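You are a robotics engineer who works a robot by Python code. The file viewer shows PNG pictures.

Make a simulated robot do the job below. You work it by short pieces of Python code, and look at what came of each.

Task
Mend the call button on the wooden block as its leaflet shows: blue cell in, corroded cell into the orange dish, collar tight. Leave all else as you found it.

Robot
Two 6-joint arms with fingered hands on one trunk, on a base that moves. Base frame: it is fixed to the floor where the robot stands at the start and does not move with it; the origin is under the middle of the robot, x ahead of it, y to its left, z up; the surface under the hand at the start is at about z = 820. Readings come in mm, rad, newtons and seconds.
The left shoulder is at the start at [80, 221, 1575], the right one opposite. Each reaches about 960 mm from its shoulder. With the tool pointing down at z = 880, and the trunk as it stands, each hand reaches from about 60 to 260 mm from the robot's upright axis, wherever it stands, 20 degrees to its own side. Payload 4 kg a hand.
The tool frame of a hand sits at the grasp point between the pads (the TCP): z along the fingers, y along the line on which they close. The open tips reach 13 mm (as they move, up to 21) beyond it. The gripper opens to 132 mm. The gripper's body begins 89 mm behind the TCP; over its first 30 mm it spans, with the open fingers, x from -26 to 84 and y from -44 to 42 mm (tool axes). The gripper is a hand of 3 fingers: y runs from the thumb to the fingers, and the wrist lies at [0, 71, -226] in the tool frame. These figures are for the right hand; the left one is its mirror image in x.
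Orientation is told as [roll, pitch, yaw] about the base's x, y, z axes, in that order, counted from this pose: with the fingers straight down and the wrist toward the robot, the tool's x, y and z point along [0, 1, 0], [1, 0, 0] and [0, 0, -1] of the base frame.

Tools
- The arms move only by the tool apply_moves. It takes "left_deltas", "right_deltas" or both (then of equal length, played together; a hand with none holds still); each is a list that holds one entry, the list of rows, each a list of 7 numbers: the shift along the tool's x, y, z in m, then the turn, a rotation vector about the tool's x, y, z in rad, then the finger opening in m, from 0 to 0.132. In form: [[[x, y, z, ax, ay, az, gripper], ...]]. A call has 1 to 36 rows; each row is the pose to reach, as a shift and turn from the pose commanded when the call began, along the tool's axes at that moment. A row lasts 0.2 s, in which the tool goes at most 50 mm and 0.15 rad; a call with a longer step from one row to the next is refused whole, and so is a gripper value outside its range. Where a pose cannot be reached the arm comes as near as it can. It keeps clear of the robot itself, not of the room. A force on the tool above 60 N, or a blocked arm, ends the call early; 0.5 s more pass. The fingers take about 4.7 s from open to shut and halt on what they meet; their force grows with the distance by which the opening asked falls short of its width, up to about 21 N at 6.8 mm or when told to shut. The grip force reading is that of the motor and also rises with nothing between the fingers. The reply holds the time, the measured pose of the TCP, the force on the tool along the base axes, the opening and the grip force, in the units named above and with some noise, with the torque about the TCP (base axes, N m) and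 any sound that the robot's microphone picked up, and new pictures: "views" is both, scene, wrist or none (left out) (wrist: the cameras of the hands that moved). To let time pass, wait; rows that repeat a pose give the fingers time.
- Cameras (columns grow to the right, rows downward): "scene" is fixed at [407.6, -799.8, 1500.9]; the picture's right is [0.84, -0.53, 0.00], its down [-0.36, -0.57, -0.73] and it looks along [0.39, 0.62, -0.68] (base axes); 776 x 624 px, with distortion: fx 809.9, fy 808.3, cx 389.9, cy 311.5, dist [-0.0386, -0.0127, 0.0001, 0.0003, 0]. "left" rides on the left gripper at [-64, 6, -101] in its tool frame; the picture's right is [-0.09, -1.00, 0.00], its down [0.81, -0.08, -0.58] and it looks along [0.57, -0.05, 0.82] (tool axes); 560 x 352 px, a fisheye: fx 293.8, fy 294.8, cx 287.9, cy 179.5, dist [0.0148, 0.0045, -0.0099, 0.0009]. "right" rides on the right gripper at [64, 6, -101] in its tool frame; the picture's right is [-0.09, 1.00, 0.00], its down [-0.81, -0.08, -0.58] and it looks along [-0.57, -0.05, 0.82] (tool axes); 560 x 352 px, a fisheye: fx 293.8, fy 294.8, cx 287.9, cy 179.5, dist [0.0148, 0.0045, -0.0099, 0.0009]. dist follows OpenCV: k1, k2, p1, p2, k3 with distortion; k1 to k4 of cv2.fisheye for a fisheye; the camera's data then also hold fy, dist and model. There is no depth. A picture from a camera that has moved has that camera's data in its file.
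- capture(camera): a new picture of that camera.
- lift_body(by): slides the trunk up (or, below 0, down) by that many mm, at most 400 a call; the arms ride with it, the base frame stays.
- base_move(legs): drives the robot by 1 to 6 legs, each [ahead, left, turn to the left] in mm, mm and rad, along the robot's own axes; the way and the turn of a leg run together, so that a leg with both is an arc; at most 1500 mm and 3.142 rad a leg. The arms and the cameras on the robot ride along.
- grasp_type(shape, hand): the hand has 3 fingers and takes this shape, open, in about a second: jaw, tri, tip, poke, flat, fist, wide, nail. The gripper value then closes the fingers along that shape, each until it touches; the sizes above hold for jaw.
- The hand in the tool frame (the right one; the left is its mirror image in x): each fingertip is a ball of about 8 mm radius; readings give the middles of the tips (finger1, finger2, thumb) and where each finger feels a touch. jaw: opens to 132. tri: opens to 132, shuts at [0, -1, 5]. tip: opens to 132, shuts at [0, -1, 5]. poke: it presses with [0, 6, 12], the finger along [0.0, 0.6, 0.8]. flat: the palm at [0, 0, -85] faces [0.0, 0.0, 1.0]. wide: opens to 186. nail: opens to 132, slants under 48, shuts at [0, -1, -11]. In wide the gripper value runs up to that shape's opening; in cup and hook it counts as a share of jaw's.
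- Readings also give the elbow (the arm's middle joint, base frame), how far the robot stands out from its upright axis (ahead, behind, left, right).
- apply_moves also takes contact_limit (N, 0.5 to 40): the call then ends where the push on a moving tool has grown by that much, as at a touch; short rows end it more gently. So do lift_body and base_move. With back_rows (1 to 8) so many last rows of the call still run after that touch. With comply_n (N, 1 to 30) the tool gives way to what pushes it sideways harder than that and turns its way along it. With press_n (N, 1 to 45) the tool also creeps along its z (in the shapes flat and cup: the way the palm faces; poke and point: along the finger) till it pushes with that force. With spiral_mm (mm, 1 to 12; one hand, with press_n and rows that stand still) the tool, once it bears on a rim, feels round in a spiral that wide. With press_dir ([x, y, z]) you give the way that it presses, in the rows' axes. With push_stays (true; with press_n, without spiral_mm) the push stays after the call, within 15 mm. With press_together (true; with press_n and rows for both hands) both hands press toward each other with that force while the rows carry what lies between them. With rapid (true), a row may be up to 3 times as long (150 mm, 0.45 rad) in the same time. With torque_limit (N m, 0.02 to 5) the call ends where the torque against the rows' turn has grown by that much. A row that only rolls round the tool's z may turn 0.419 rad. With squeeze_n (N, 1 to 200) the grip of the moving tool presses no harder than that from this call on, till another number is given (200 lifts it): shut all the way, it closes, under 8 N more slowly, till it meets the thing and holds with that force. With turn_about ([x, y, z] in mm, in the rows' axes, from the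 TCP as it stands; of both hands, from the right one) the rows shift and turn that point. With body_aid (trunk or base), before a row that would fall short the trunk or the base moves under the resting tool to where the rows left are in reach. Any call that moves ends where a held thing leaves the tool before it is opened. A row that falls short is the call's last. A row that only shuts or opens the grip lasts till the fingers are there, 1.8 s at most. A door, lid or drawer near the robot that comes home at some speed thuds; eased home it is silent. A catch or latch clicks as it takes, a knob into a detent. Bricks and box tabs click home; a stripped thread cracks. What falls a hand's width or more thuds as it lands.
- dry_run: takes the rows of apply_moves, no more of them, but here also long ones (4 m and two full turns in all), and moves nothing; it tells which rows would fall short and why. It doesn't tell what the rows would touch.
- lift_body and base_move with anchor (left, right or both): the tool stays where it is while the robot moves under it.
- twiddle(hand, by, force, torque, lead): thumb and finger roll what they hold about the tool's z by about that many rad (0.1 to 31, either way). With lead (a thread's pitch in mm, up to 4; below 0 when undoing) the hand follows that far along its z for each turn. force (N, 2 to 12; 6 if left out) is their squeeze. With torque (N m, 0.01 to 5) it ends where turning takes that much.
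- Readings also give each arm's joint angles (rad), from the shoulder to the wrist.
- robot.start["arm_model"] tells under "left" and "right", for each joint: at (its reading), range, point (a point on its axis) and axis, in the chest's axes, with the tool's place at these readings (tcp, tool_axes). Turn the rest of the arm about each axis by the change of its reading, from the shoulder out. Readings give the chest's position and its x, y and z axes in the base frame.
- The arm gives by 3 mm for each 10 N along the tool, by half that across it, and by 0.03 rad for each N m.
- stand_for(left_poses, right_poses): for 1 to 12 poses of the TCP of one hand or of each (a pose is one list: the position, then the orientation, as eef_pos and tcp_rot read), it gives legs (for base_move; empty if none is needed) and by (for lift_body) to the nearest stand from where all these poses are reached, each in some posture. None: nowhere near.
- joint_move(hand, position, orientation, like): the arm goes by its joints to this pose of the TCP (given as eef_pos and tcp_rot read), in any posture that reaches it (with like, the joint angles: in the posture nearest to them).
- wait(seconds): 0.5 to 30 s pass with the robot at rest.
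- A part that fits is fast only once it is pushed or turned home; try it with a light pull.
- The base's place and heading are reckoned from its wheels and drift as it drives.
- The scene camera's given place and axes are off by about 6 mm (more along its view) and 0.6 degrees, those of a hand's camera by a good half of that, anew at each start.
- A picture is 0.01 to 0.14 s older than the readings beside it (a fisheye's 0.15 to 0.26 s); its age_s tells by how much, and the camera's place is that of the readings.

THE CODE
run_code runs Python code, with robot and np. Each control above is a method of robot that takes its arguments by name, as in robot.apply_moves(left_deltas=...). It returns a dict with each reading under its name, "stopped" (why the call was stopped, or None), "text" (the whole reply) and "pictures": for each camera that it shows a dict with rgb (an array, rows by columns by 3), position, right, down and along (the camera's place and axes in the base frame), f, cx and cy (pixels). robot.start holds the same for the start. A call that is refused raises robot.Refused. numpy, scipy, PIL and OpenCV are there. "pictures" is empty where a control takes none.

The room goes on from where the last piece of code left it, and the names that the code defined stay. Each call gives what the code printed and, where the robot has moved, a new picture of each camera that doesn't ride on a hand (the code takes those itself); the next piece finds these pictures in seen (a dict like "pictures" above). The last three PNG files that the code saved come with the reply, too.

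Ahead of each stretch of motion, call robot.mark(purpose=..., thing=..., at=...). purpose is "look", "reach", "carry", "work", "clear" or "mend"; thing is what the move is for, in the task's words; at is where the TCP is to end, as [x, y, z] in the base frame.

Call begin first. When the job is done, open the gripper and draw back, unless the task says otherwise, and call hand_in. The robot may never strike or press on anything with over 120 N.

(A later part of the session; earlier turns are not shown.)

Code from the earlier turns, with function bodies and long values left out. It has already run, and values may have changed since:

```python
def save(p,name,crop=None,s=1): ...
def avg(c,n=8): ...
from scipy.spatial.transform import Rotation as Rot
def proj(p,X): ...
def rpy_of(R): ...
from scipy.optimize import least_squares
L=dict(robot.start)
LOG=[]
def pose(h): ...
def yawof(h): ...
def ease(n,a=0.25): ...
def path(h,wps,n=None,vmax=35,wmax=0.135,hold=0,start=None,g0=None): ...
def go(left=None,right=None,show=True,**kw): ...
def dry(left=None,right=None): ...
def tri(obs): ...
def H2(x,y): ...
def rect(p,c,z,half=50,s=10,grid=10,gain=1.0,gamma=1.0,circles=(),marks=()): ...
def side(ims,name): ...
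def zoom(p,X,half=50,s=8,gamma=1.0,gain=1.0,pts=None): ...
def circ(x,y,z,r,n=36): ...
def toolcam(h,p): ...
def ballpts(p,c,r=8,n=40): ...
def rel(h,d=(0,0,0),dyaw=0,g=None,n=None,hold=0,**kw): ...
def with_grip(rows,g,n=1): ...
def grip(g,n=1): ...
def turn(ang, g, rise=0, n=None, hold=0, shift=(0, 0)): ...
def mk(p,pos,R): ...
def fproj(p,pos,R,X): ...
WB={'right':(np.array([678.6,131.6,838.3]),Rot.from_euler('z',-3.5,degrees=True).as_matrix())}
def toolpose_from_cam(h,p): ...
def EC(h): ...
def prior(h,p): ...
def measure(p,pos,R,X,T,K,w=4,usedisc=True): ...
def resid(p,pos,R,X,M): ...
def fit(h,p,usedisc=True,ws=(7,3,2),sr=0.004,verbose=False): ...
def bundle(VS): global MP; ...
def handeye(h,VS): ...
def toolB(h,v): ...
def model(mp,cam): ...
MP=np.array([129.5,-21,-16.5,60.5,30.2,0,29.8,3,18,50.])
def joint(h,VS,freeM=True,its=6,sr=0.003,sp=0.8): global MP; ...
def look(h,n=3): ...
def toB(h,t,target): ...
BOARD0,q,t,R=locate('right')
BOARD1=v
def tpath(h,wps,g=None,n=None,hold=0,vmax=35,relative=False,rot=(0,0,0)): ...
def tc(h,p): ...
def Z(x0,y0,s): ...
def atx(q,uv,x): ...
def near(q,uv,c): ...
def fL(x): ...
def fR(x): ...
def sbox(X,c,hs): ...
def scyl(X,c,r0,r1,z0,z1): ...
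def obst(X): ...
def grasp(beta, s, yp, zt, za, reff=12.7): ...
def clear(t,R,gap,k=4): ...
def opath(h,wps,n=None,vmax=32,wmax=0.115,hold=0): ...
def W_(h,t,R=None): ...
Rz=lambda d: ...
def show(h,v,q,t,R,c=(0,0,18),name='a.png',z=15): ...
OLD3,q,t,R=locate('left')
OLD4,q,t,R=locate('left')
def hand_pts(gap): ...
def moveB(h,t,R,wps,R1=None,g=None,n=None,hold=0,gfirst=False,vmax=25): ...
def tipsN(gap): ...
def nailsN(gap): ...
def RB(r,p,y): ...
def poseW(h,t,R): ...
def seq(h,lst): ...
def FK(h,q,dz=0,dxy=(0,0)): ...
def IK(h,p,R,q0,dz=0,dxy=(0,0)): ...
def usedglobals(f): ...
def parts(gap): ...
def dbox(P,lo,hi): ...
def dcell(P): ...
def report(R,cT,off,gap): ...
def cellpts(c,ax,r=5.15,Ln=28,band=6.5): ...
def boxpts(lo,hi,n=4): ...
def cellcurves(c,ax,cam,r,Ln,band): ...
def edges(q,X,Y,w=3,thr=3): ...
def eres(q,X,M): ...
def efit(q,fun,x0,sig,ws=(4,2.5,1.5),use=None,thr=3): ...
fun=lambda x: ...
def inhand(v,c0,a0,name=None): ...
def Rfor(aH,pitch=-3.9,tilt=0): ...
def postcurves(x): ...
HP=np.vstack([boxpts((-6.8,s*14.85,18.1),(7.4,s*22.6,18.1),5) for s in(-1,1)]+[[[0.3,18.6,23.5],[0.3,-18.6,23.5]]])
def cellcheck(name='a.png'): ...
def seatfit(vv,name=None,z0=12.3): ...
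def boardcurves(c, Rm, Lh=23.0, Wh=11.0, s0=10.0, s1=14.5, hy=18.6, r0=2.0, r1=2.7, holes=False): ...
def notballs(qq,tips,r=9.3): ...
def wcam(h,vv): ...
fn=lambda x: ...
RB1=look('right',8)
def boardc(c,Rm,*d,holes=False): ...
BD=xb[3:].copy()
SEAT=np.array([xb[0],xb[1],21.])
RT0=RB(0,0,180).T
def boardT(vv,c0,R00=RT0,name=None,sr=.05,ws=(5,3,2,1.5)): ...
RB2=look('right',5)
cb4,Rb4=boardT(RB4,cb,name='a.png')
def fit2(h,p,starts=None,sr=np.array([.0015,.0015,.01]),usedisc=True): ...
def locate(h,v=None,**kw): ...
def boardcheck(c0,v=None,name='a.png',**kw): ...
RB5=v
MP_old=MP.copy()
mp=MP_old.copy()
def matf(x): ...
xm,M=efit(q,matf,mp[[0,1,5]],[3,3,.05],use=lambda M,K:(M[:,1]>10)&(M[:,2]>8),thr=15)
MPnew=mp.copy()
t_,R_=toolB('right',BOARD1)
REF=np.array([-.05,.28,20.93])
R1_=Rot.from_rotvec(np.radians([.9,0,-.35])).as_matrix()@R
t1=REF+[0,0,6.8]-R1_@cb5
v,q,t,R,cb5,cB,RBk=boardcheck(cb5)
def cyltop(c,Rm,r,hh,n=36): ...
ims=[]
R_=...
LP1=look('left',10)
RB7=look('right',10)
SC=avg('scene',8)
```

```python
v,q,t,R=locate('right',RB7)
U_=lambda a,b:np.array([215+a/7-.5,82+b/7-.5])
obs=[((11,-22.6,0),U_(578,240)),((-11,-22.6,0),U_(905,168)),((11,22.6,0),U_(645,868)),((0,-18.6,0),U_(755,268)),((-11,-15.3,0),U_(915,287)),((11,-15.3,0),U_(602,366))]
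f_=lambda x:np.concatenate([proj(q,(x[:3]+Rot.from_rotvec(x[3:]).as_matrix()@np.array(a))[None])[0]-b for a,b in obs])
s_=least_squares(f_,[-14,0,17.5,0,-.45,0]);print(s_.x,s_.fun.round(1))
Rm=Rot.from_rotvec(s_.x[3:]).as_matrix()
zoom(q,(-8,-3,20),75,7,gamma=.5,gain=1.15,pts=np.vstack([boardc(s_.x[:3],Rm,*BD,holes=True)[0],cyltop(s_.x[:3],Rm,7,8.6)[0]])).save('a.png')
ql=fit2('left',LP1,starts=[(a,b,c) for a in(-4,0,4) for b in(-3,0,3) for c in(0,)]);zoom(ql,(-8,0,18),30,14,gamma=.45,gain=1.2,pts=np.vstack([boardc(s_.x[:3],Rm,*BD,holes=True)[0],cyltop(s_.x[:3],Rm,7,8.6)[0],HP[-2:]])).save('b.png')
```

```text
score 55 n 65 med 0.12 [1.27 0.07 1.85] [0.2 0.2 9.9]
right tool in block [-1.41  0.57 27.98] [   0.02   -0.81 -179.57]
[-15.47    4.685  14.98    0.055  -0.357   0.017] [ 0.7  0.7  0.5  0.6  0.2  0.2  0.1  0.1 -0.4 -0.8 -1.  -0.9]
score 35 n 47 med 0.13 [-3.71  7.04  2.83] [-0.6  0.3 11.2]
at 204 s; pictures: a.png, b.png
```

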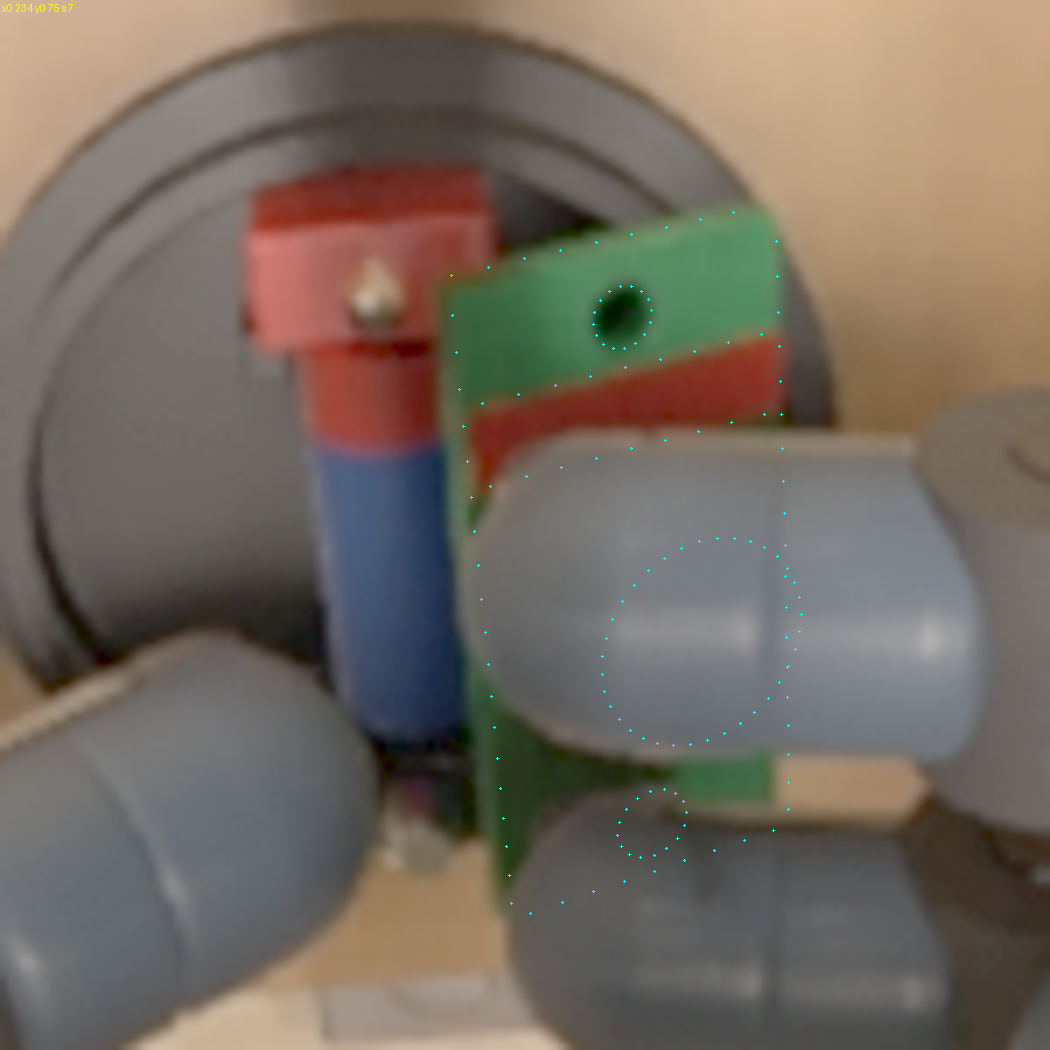

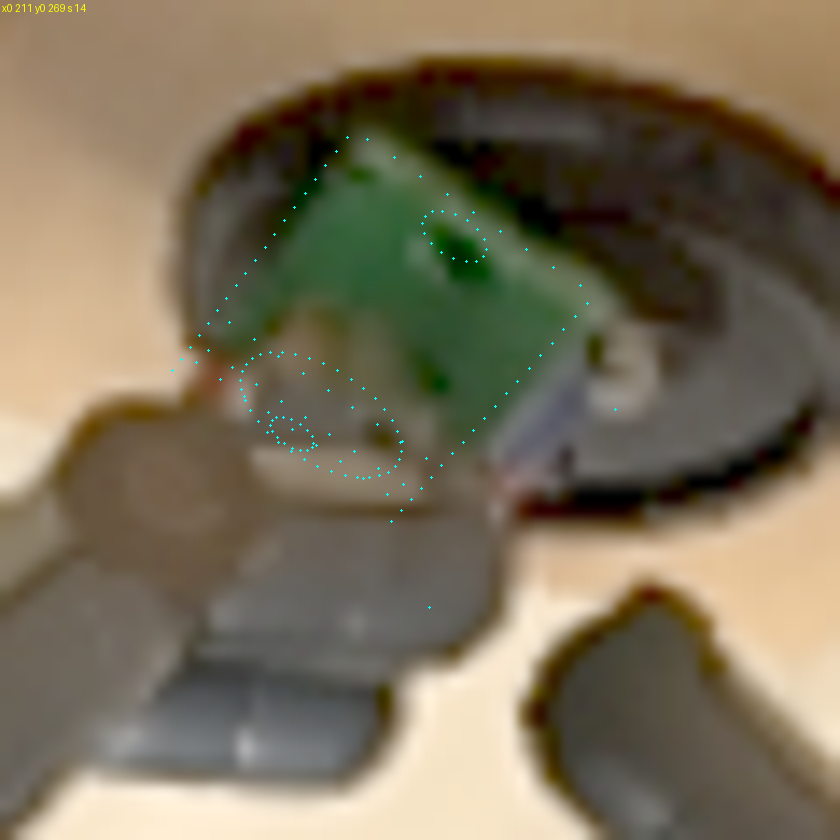

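```python
Ry_=lambda d:Rot.from_euler('y',d,degrees=True).as_matrix()
CY=np.array([0,2.55,-10.9]);RREL=RB(0,-4,180)   # tool in board frame: thumb side a little lower
def tripod(c,Rm,up=0): Rt=Rm@RREL;return c+Rm@np.array([0,0,7.7+up])-Rt@CY,Rt
c0=np.array([-15,3.5,17.]);Rm0=Ry_(-22)
th,Rh=tripod(c0,Rm0,14);print(th,np.degrees(rpy_of(Rh)))
rows=opath('right',[(*W_('right',(-5,1,30),RB(0,3,180)),24),(*W_('right',th,Rh),24)],n=8,hold=2);rows=[r[:6]+[.024] for r in rows]
txt=robot.dry_run(right_deltas=[rows])['text'];print(txt);assert txt.startswith('every row')
robot.mark(purpose='mend',thing='board',at=[float(a) for a in W_('right',tripod(c0,Rm0)[0])])
go(right=rows,views='none')
def boardfree(vv,c0,Rm0,name='a.png',ws=(6,4,2.5,1.5),cyl=True,sig=(3,3,3,.1,.1,.1)):
    vv,q,t,R=locate('right',vv);camp=np.array(q['position'])
    def fn(x):
        Rm=Rot.from_rotvec(x[3:]).as_matrix()@Rm0;X,Y,K=boardc(x[:3],Rm,*BD);cl=Rm.T@(camp-x[:3])
        s=(((K==2)&(cl[0]>11))|((K==3)&(cl[0]<-11)))[:,None]*(Rm@np.array([0,0,-2.4]));X=X+s;Y=Y+s
        if cyl:
            d=cl-[0,0,8];d/=np.linalg.norm(d);a0=np.arctan2(-d[1],-d[0]);th=a0+np.linspace(-1.5,1.5,21)
            def g(th):
                er=np.c_[np.cos(th),np.sin(th),0*th];n=er*d[2]-np.outer(er@d,[0,0,1.]);n/=np.linalg.norm(n,axis=1)[:,None]
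                return x[:3]+(6.25*er+[0,0,7.35]+1.25*n)@Rm.T
            X=np.vstack([X,g(th)]);Y=np.vstack([Y,g(th+.01)]);K=np.r_[K,np.full(21,8)]
        return X,Y,K
    xx,M=efit(q,fn,[*c0,0,0,0],sig,use=notballs(q,t+vv['tips']@R.T),ws=ws)
    Rm=Rot.from_rotvec(xx[3:]).as_matrix()@Rm0;c=xx[:3]
    print('board in block',c.round(2),np.degrees(Rot.from_matrix(Rm).as_rotvec()).round(2),'holes',(c+Rm@[0,-18.6,-1.5]).round(2),(c+Rm@[0,18.6,-1.5]).round(2))
    print('  in tool',(R.T@(c-t)).round(2),np.degrees(Rot.from_matrix(R.T@Rm@RT0.T).as_rotvec()).round(2),' tips in board',((t+vv['tips']@R.T-c)@Rm).round(1).tolist())
    if name: zoom(q,c,75,7,gamma=.5,gain=1.15,pts=np.vstack([HP,fn(xx)[0][M[:,0].astype(int)],boardc(c,Rm,*BD,holes=True)[0][-32:]])).save(name)
    return vv,q,t,R,c,Rm
print('reference');boardfree(dict(BOARD1),REF,np.eye(3),'b.png',ws=(3,2,1.5));boardfree(dict(BOARD0),REF,np.eye(3),None,ws=(3,2,1.5))
v,q,t,R,cB,RBk=boardfree(look('right',10),c0,Rm0);RB8=v
```

```text
[-17.335   3.5    27.541] [  0.  18. 180.]
every row is in reach
right fingertips at the last pose, as now bent (base frame): [[651.0, 125.0, 873.0], [651.0, 149.0, 873.0], [669.0, 136.0, 880.0]]
right pos [664.1, 137.2, 866.7] rot [0.003, 0.311, 3.086] F [-0.6, -0.2, 0.4] T [-0.01, -0.04, -0.01] gap 23.0 gf 0.0
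  t 206.4 stopped: None | left_mean force: [-0.49, 0.16, -0.33] | right_mean force: [-0.15, 0.06, 0.2] | right joints allow a turn about the tool's z of: [5.411, -0.698]
reference
score 60 n 73 med 0.14 [ 1.66 -0.03 -0.67] [ 1.2 -0.1  9.9]
right tool in block [ 0.19 -0.75 26.74] [  -0.45   -0.15 -179.87]
fit [-0.038 -0.06  21.519 -0.008 -0.002  0.003] n 94 med 0.21
board in block [-0.04 -0.06 21.52] [-0.44 -0.13  0.16] holes [  0.02 -18.67  20.16] [-0.09 18.53 19.88]
  in tool [-0.65  0.22  5.23] [ 0.28  0.89 -0.03]  tips in board [[-23.3, -12.6, -0.6], [-23.0, 11.7, 0.8], [23.5, -0.5, 1.2]]
score 76 n 86 med 0.12 [1.   0.78 0.27] [ 0.8 -0.1  9.7]
right tool in block [ 0.23 -1.04 48.72] [  -0.4    -0.12 -179.88]
fit [-0.008 -0.463 22.412 -0.021 -0.004  0.002] n 94 med 0.29
board in block [-0.01 -0.46 22.41] [-1.21 -0.26  0.14] holes [  0.04 -19.09  21.31] [-0.04 18.1  20.52]
  in tool [-0.39  0.18 26.31] [ 0.37  1.61 -0.01]  tips in board [[-24.7, -13.5, 21.2], [-24.8, 11.0, 21.2], [26.8, -1.0, 22.0]]
score 44 n 60 med 0.21 [-0.07 -1.08 -1.05] [ 1.1 -0.6  8.2]
right tool in block [-16.81   3.33  27.39] [   0.     17.97 -179.48]
fit [-15.07    3.081  17.765  -0.009   0.005   0.014] n 90 med 0.19
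board in block [-15.07   3.08  17.76] [ -0.38 -21.71   0.88] holes [-14.26 -15.52  16.55] [-14.77  21.67  16.2 ]
  in tool [0.26 1.31 9.69] [ 3.74  0.41 -0.44]  tips in board [[-17.1, -11.8, 21.3], [-16.7, 12.5, 20.6], [23.7, -0.1, 19.9]]
at 206 s; pictures: scene, b.png, a.png
```

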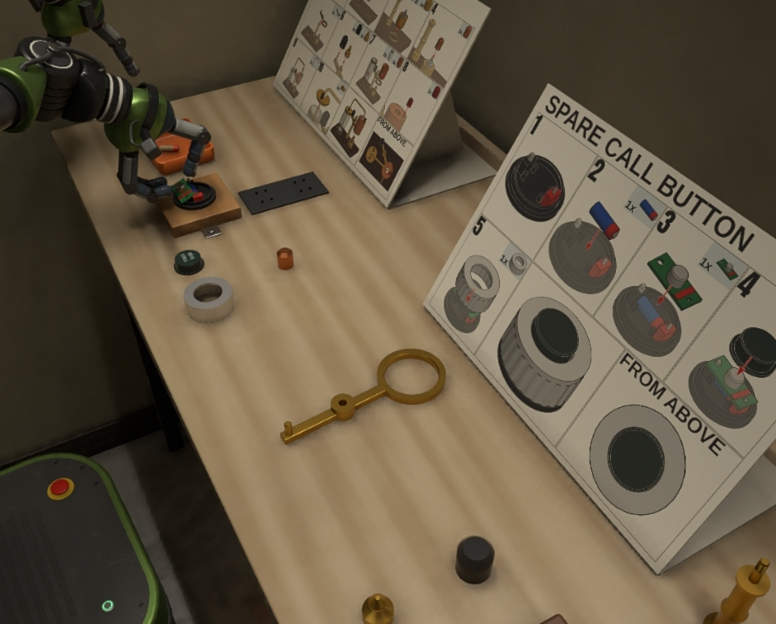

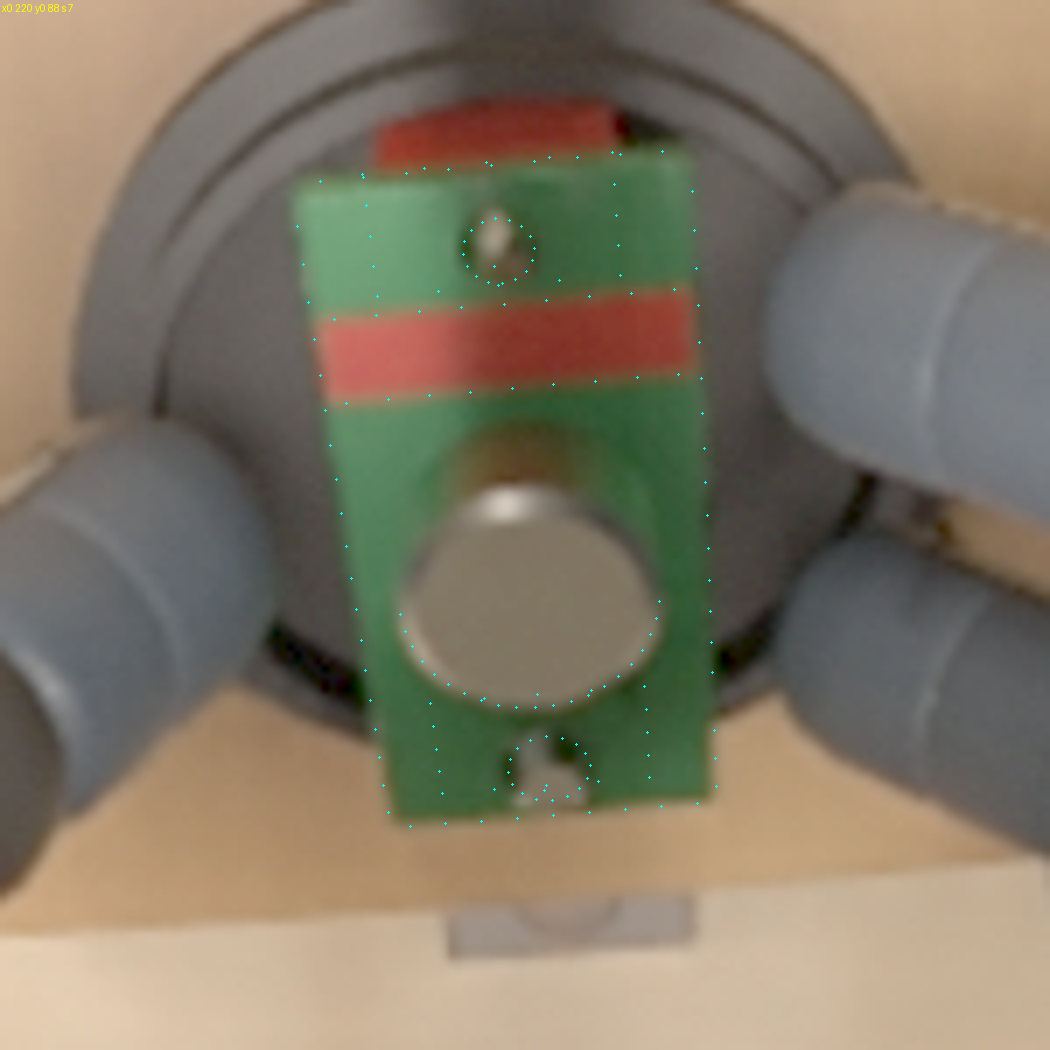

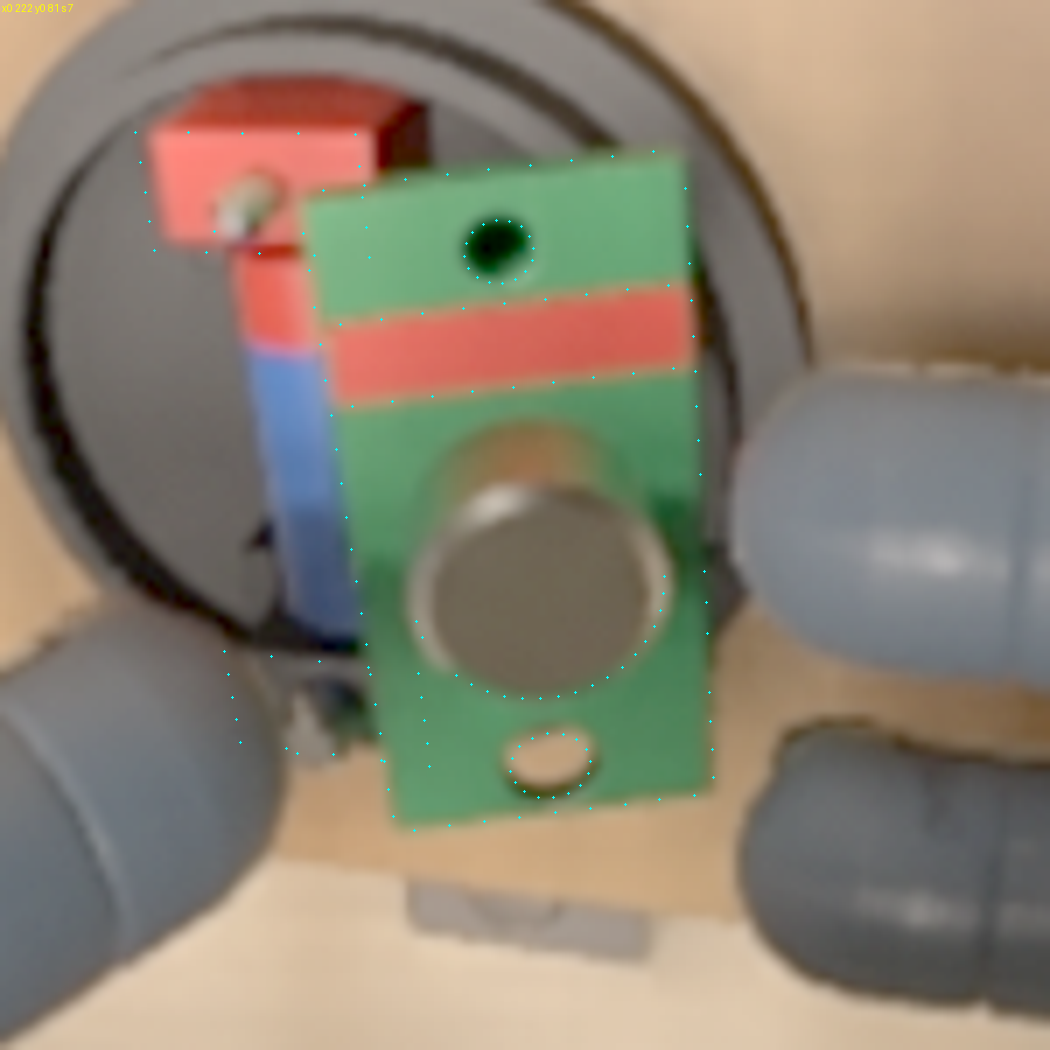

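```python
cB8=cB+[0,.15,-.3];tg,Rg_=tripod(cB8,RBk,0.2);print(tg,tg-t)
nB=RBk[:,2]
rows=moveB('right',t,R,[tg+nB*6,tg],R1=Rg_,g=13,n=7,hold=1)
go(right=rows,contact_limit=2.5,views='none')
v,q,t,R,cB,RBk=boardfree(look('right',10),cB,RBk,ws=(4,2.5,1.5));RB9=v
def touchB(h='right'):
    if h+'_touch' in LOG[-1]: print('touch in board',[None if a is None else ((t+R@np.array(a)-cB)@RBk).round(1).tolist() for a in L[h+'_touch']])
touchB()
```

```text
[-12.247   3.248  15.196] [  4.564  -0.08  -12.19 ]
right pos [667.2, 136.9, 854.6] rot [0.009, 0.307, 3.088] F [-0.6, 0.2, 0.6] T [0.01, -0.01, 0.02] gap 13.5 gf 0.2
  t 208.4 stopped: None | right_touch: [[7.4, 9.8, -3.7], [-13.7, 8.5, -3.5], -] | right joints allow a turn about the tool's z of: [5.411, -0.698]
score 42 n 57 med 0.19 [-0.42 -1.18  0.22] [ 0.4  0.3 -1.7]
right tool in block [-12.95   3.31  15.36] [   0.6    17.55 -179.89]
fit [-14.905   3.524  17.878   0.005   0.043  -0.003] n 56 med 0.18
board in block [-14.9    3.52  17.88] [ -0.13 -19.23   0.66] holes [-14.21 -15.08  16.54] [-14.61  22.12  16.39]
  in tool [-0.19  1.11 -2.99] [ 1.68 -0.54 -0.55]  tips in board [[-12.9, -11.8, 8.5], [-12.0, 11.6, 8.6], [16.8, -0.6, 8.2]]
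touch in board [[-8.7, -7.5, 1.0], [-7.2, 13.6, 0.6], None]
at 208 s; pictures: scene, a.png
```

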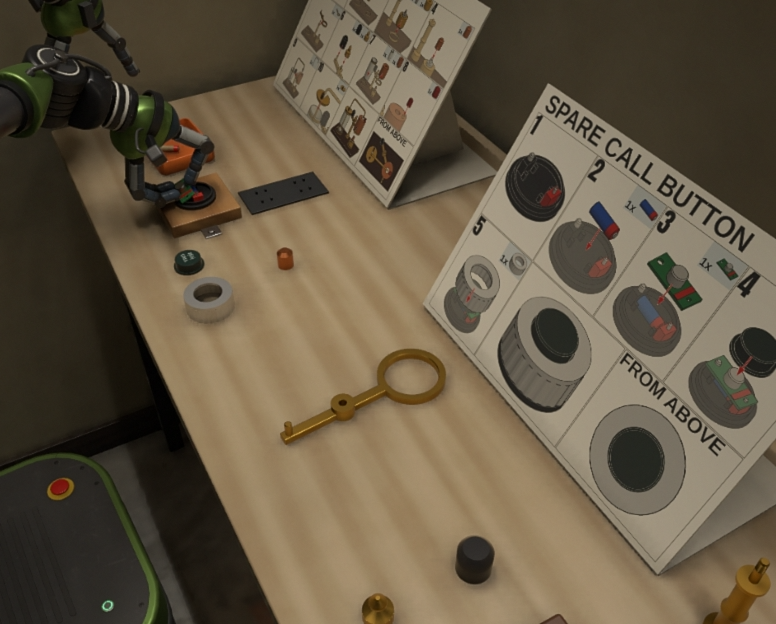

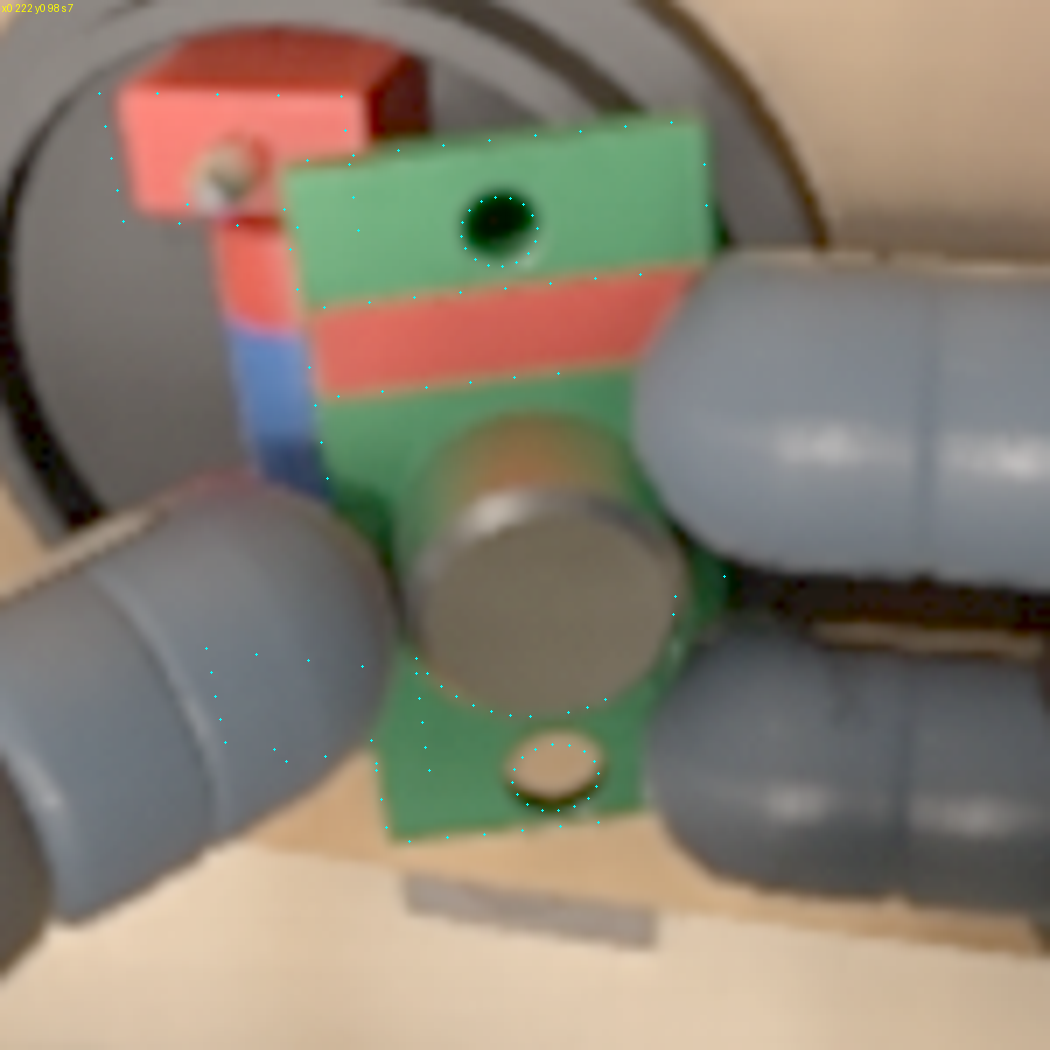

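```python
go(right=grip(0,2),squeeze_n=4,views='none')
v,q,t,R,cB,RBk=boardfree(look('right',10),cB,RBk,ws=(4,2.5,1.5));RB10=v;touchB();print(L['right_fingertips'])
```

```text
right pos [667.4, 137.1, 854.7] rot [0.013, 0.308, 3.089] F [-0.8, 0.0, 1.5] T [0.0, -0.02, 0.01] gap 7.8 gf 4.0
  t 209.9 stopped: None | left_mean force: [0.45, 0.09, 0.03] | right_mean force: [-0.95, -0.13, 1.9] | right_touch: [[7.0, 6.6, -6.9], [-6.6, 5.5, -12.3], [-0.4, -7.9, -7.9]] | right joints allow a turn about the tool's z of: [5.411, -0.698]
score 34 n 55 med 0.29 [ 0.64 -0.93 -0.34] [ 0.8 -1.1  5.2]
right tool in block [-12.15   3.95  14.95] [   0.62   17.64 -179.52]
fit [-14.583   2.949  18.93   -0.015  -0.026  -0.001] n 42 med 0.2
board in block [-14.58   2.95  18.93] [ -1.01 -20.72   0.72] holes [-13.88 -15.67  17.89] [-14.22  21.52  17.16]
  in tool [ 1.03  1.12 -4.52] [ 3.08  0.43 -0.39]  tips in board [[-10.1, -10.9, 6.9], [-7.8, 12.8, 8.0], [14.7, 0.1, 8.0]]
touch in board [[-5.4, -6.0, 2.6], [-3.9, 7.6, 8.1], [9.2, 1.3, 2.9]]
[[11.9, 11.5, -11.0], [-11.8, 9.4, -12.0], [0.8, -13.1, -13.3]]
at 210 s; pictures: scene, a.png
```

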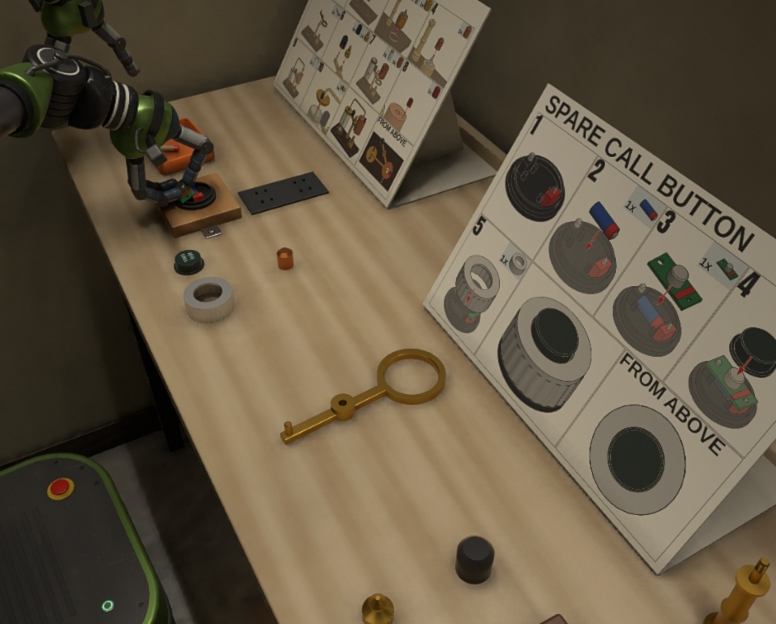

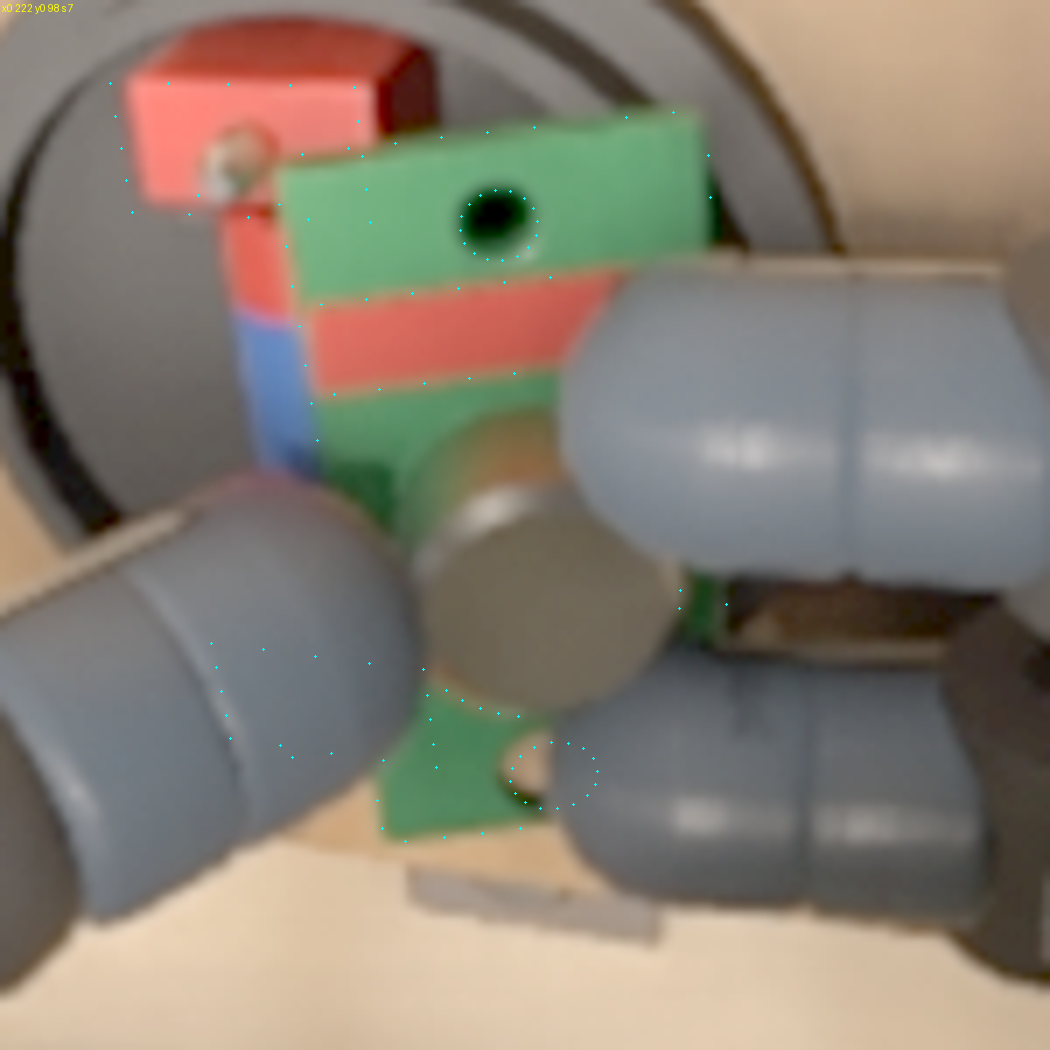

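```python
cI=np.array([.4,1.1,-3.9]);RIn=Rot.from_rotvec(np.radians([3.3,0,-.45])).as_matrix()@RT0
def forboard(c,Rm,cI,RIn): Rt=Rm@RIn.T;return np.array(c,float)-Rt@cI,Rt
def relpath(h,t,R,lst,g,**kw):
    pp,RR_=pose(h);Rw=WB[h][1]
    return opath(h,[(pp+Rw@(a-t),Rw@B@R.T@Rw.T@RR_,g) for a,B in lst],**kw)
lst=[forboard((-15.7,3,24.5),Ry_(-17),cI,RIn),forboard((-9,1.8,29.5),Ry_(-7),cI,RIn),forboard((0,.25,28.2),np.eye(3),cI,RIn)]
rows=relpath('right',t,R,lst,0,n=8,hold=1)
robot.mark(purpose='carry',thing='board',at=[float(a) for a in W_('right',forboard(REF,np.eye(3),cI,RIn)[0])])
go(right=rows,views='none')
vv=look('right',10);v,q,t,R=locate('right',vv)
v,q,t,R,cB,RBk=boardfree(vv,t+R@cI,R@RIn,ws=(4,2.5,1.5),sig=(1.5,1.5,.6,.04,.04,.1));RB11=v;touchB();print(L['right_fingertips'])
```

```text
right pos [681.2, 133.0, 863.0] rot [0.003, -0.053, 3.076] F [-0.2, -0.2, -0.2] T [-0.02, 0.01, 0.02] gap 7.2 gf 2.5
  t 211.9 stopped: None | right_touch: [[5.8, 7.4, -10.2], [-7.7, 5.1, -10.1], [1.1, -6.6, -10.2]] | right joints allow a turn about the tool's z of: [5.585, -0.524]
score 48 n 70 med 0.27 [0.6  1.19 0.77] [ 0.8 -1.7 12.5]
right tool in block [ 1.49  1.32 25.17] [   0.04   -2.9  -179.68]
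score 48 n 70 med 0.27 [0.6  1.19 0.77] [ 0.8 -1.7 12.5]
right tool in block [ 1.49  1.32 25.17] [   0.04   -2.9  -179.68]
fit [ 0.575  0.576 29.246  0.009  0.025  0.006] n 44 med 0.21
board in block [ 0.58  0.58 29.25] [0.52 1.03 1.11] holes [  0.91 -18.01  27.58] [ 0.19 19.18 27.92]
  in tool [ 0.74  1.13 -4.02] [ 1.87 -0.54 -0.8 ]  tips in board [[-10.3, -10.9, 7.4], [-7.8, 12.7, 8.1], [15.2, 0.7, 7.3]]
touch in board [[-6.1, -4.9, 6.4], [-3.7, 8.6, 6.1], [7.9, -0.4, 5.9]]
[[11.9, 11.5, -11.0], [-11.8, 9.4, -12.0], [-0.1, -13.8, -11.8]]
at 212 s; pictures: scene, a.png
```

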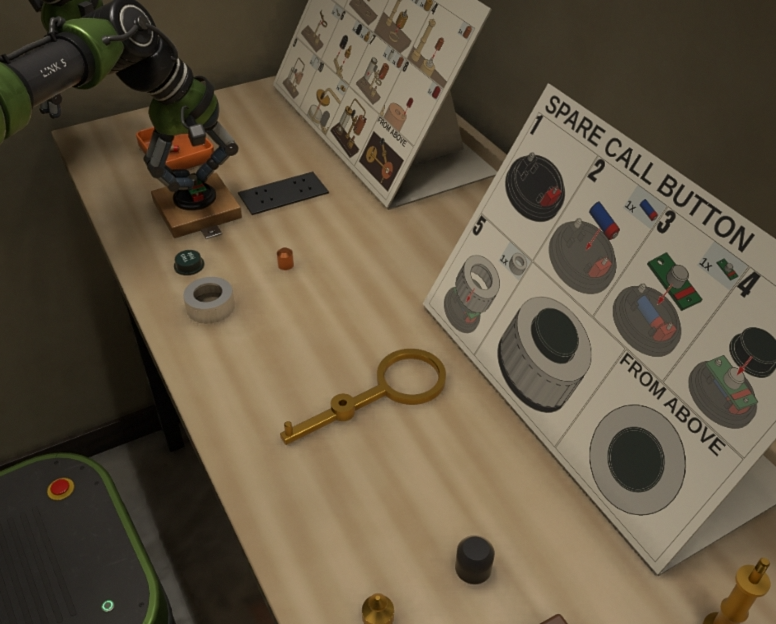

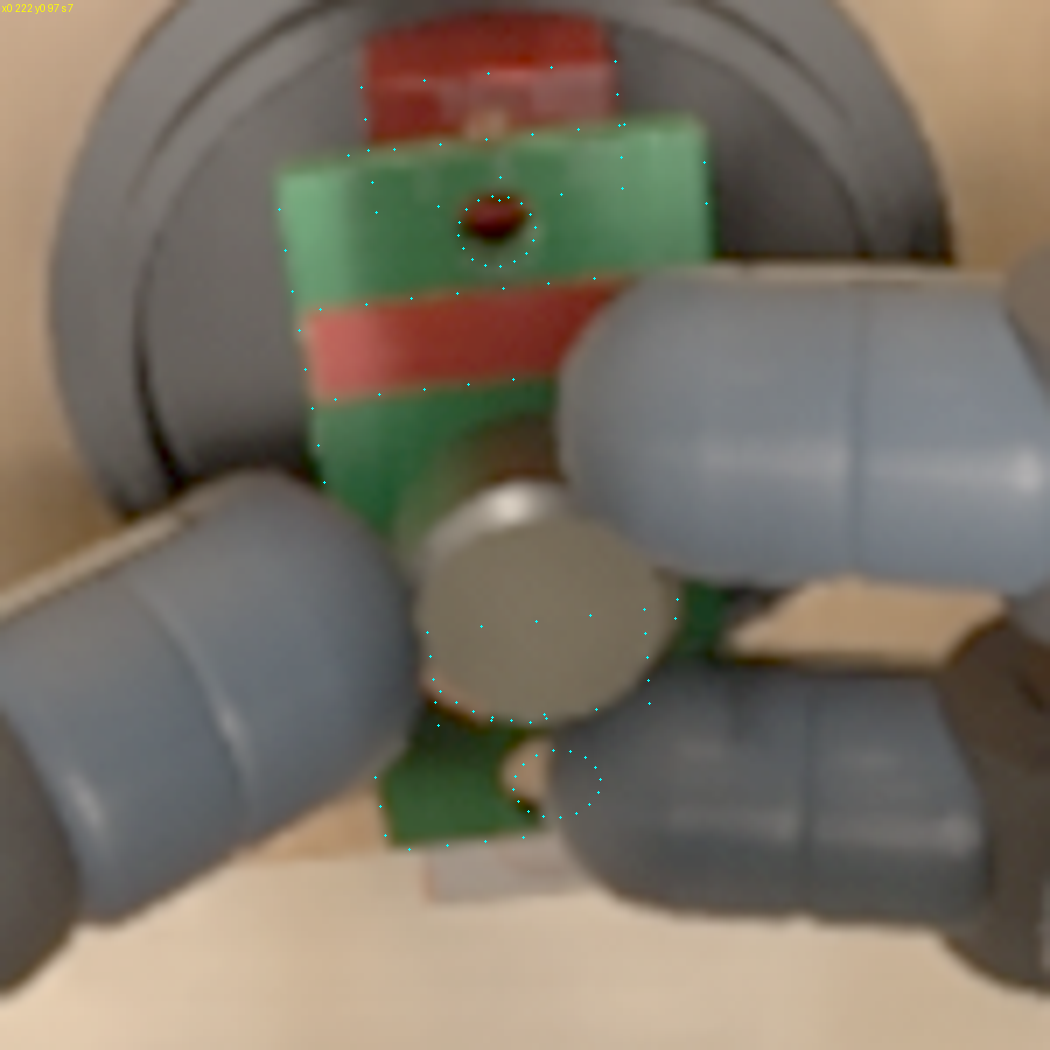

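```python
cI=R.T@(cB-t);RIn=R.T@RBk
rows=moveB('right',t,R,[t+[-.4,-.4,-2.2]],R1=Rz(-.5)@R,n=2,hold=1)
go(right=rows,views='none')
def bcheck():
    global v,q,t,R,cB,RBk
    vv=look('right',10);v,q,t,R=locate('right',vv)
    v,q,t,R,cB,RBk=boardfree(vv,t+R@cI,R@RIn,ws=(3,2,1.5),sig=(1.5,1.5,.6,.04,.04,.1));touchB();print(L['right_fingertips'])
    side([rect(mk(BOARD1,*BOARD1['B']),(0,0),21,32,11,5,gamma=.5,gain=1.15),rect(q,(0,0),cB[2],32,11,5,gamma=.5,gain=1.15)],'b.png')
bcheck();RB12=v
```

```text
right pos [680.1, 131.8, 861.3] rot [0.005, -0.055, 3.069] F [-0.1, 0.3, 0.0] T [0.0, 0.03, 0.02] gap 7.2 gf 3.1
  t 212.6 stopped: None | right_touch: [[7.5, 7.2, -9.7], [-6.7, 5.1, -10.4], [1.2, -8.0, -10.2]] | right joints allow a turn about the tool's z of: [5.585, -0.524]
score 62 n 74 med 0.12 [1.41 1.6  1.48] [ 0.9 -0.2 15.9]
right tool in block [ 1.91  0.49 23.92] [   0.1    -3.09 -179.94]
score 62 n 74 med 0.12 [1.41 1.6  1.48] [ 0.9 -0.2 15.9]
right tool in block [ 1.91  0.49 23.92] [   0.1    -3.09 -179.94]
fit [ 1.112 -0.022 27.776  0.009  0.052  0.002] n 44 med 0.29
board in block [ 1.11 -0.02 27.78] [0.98 4.21 0.96] holes [  1.3  -18.59  25.95] [ 0.7  18.6  26.61]
  in tool [ 0.52  1.01 -3.81] [-1.12 -1.06 -0.92]  tips in board [[-10.8, -11.1, 7.2], [-8.3, 12.6, 7.8], [14.7, 0.5, 8.3]]
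touch in board [[-6.4, -6.8, 5.9], [-4.1, 7.4, 6.4], [8.9, -0.7, 6.6]]
[[11.9, 11.5, -11.0], [-11.8, 9.4, -12.0], [-0.1, -13.8, -11.8]]
at 213 s; pictures: scene, a.png, b.png
```

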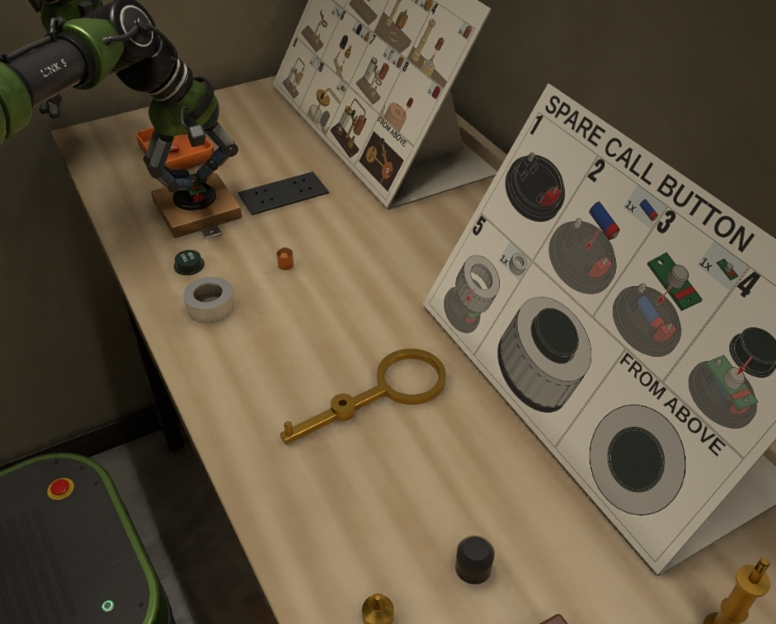

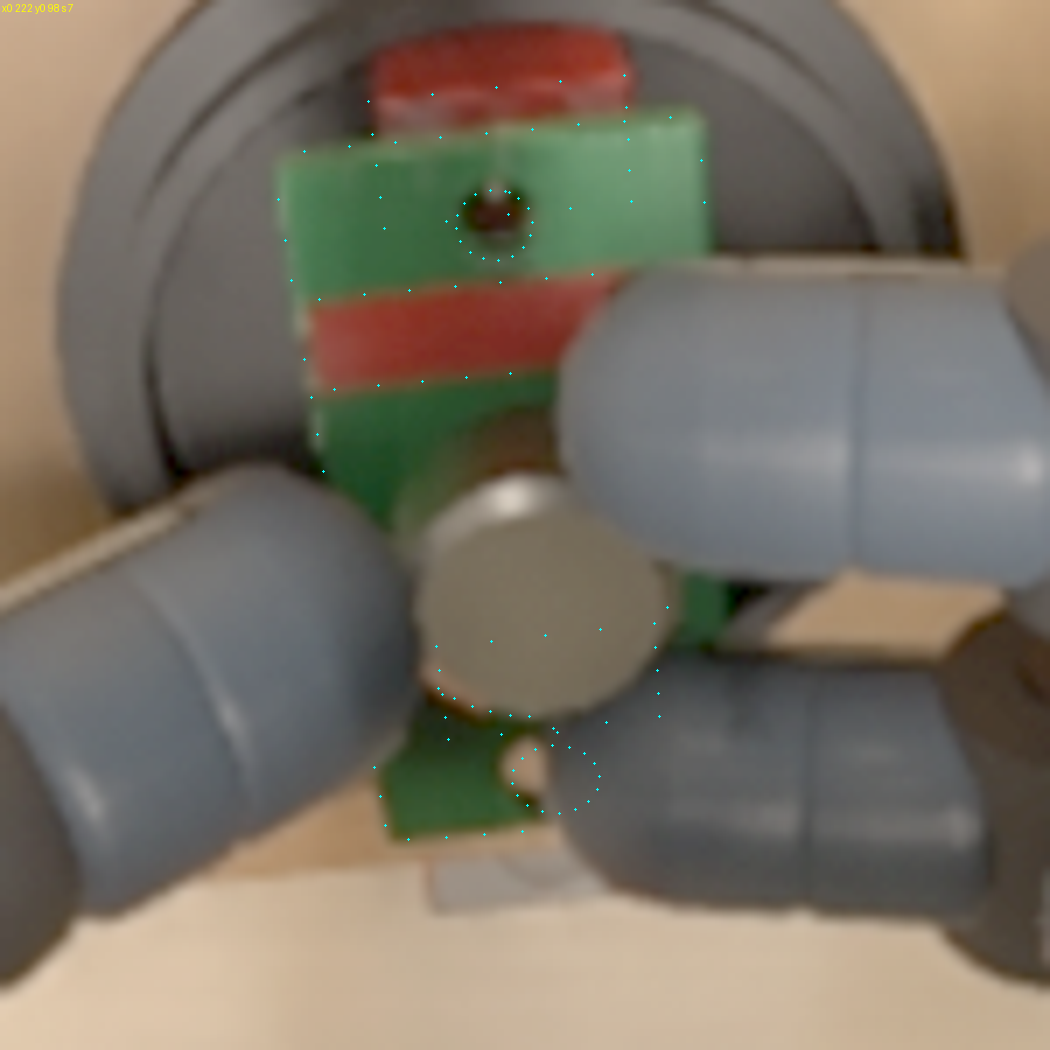

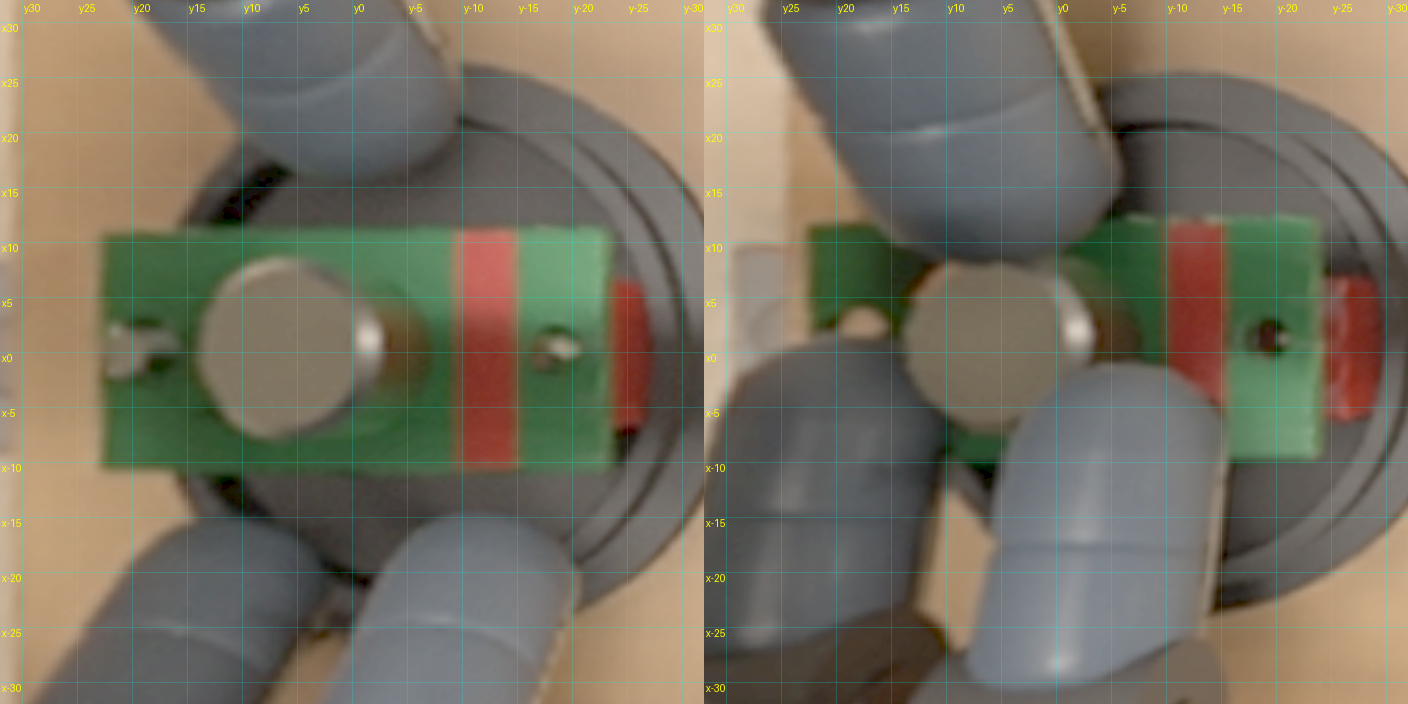

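```python
rows=moveB('right',t,R,[t+[-.85,.2,-1.2]],n=2,hold=1)
go(right=rows,views='none')
bcheck();RB13=v
```

```text
right pos [679.8, 132.6, 859.5] rot [0.004, -0.055, 3.067] F [0.4, -0.3, -0.2] T [0.01, 0.05, 0.01] gap 7.5 gf 2.7
  t 213.4 stopped: None | right_touch: [[7.6, 6.6, -9.0], [-7.5, 4.8, -9.7], [1.6, -6.0, -9.7]] | right joints allow a turn about the tool's z of: [5.585, -0.524]
score 56 n 69 med 0.14 [-0.27  0.4   0.47] [1.  0.1 7.5]
right tool in block [ 0.88  0.69 20.96] [  0.23  -3.05 179.56]
score 56 n 69 med 0.14 [-0.27  0.4   0.47] [1.  0.1 7.5]
right tool in block [ 0.88  0.69 20.96] [  0.23  -3.05 179.56]
fit [ 0.036  0.239 24.763  0.007  0.041  0.003] n 41 med 0.25
board in block [ 0.04  0.24 24.76] [0.73 3.51 0.55] holes [  0.11 -18.34  23.03] [-0.23 18.86 23.51]
  in tool [ 0.47  1.04 -3.75] [-0.47 -0.92 -1.01]  tips in board [[-10.7, -11.1, 7.3], [-7.9, 12.1, 6.9], [14.8, 0.4, 8.2]]
touch in board [[-5.7, -6.9, 5.3], [-3.7, 8.1, 5.8], [7.0, -1.2, 6.0]]
[[11.9, 11.5, -11.0], [-11.4, 9.1, -10.9], [-0.1, -13.8, -11.8]]
at 213 s; pictures: scene, a.png, b.png
```

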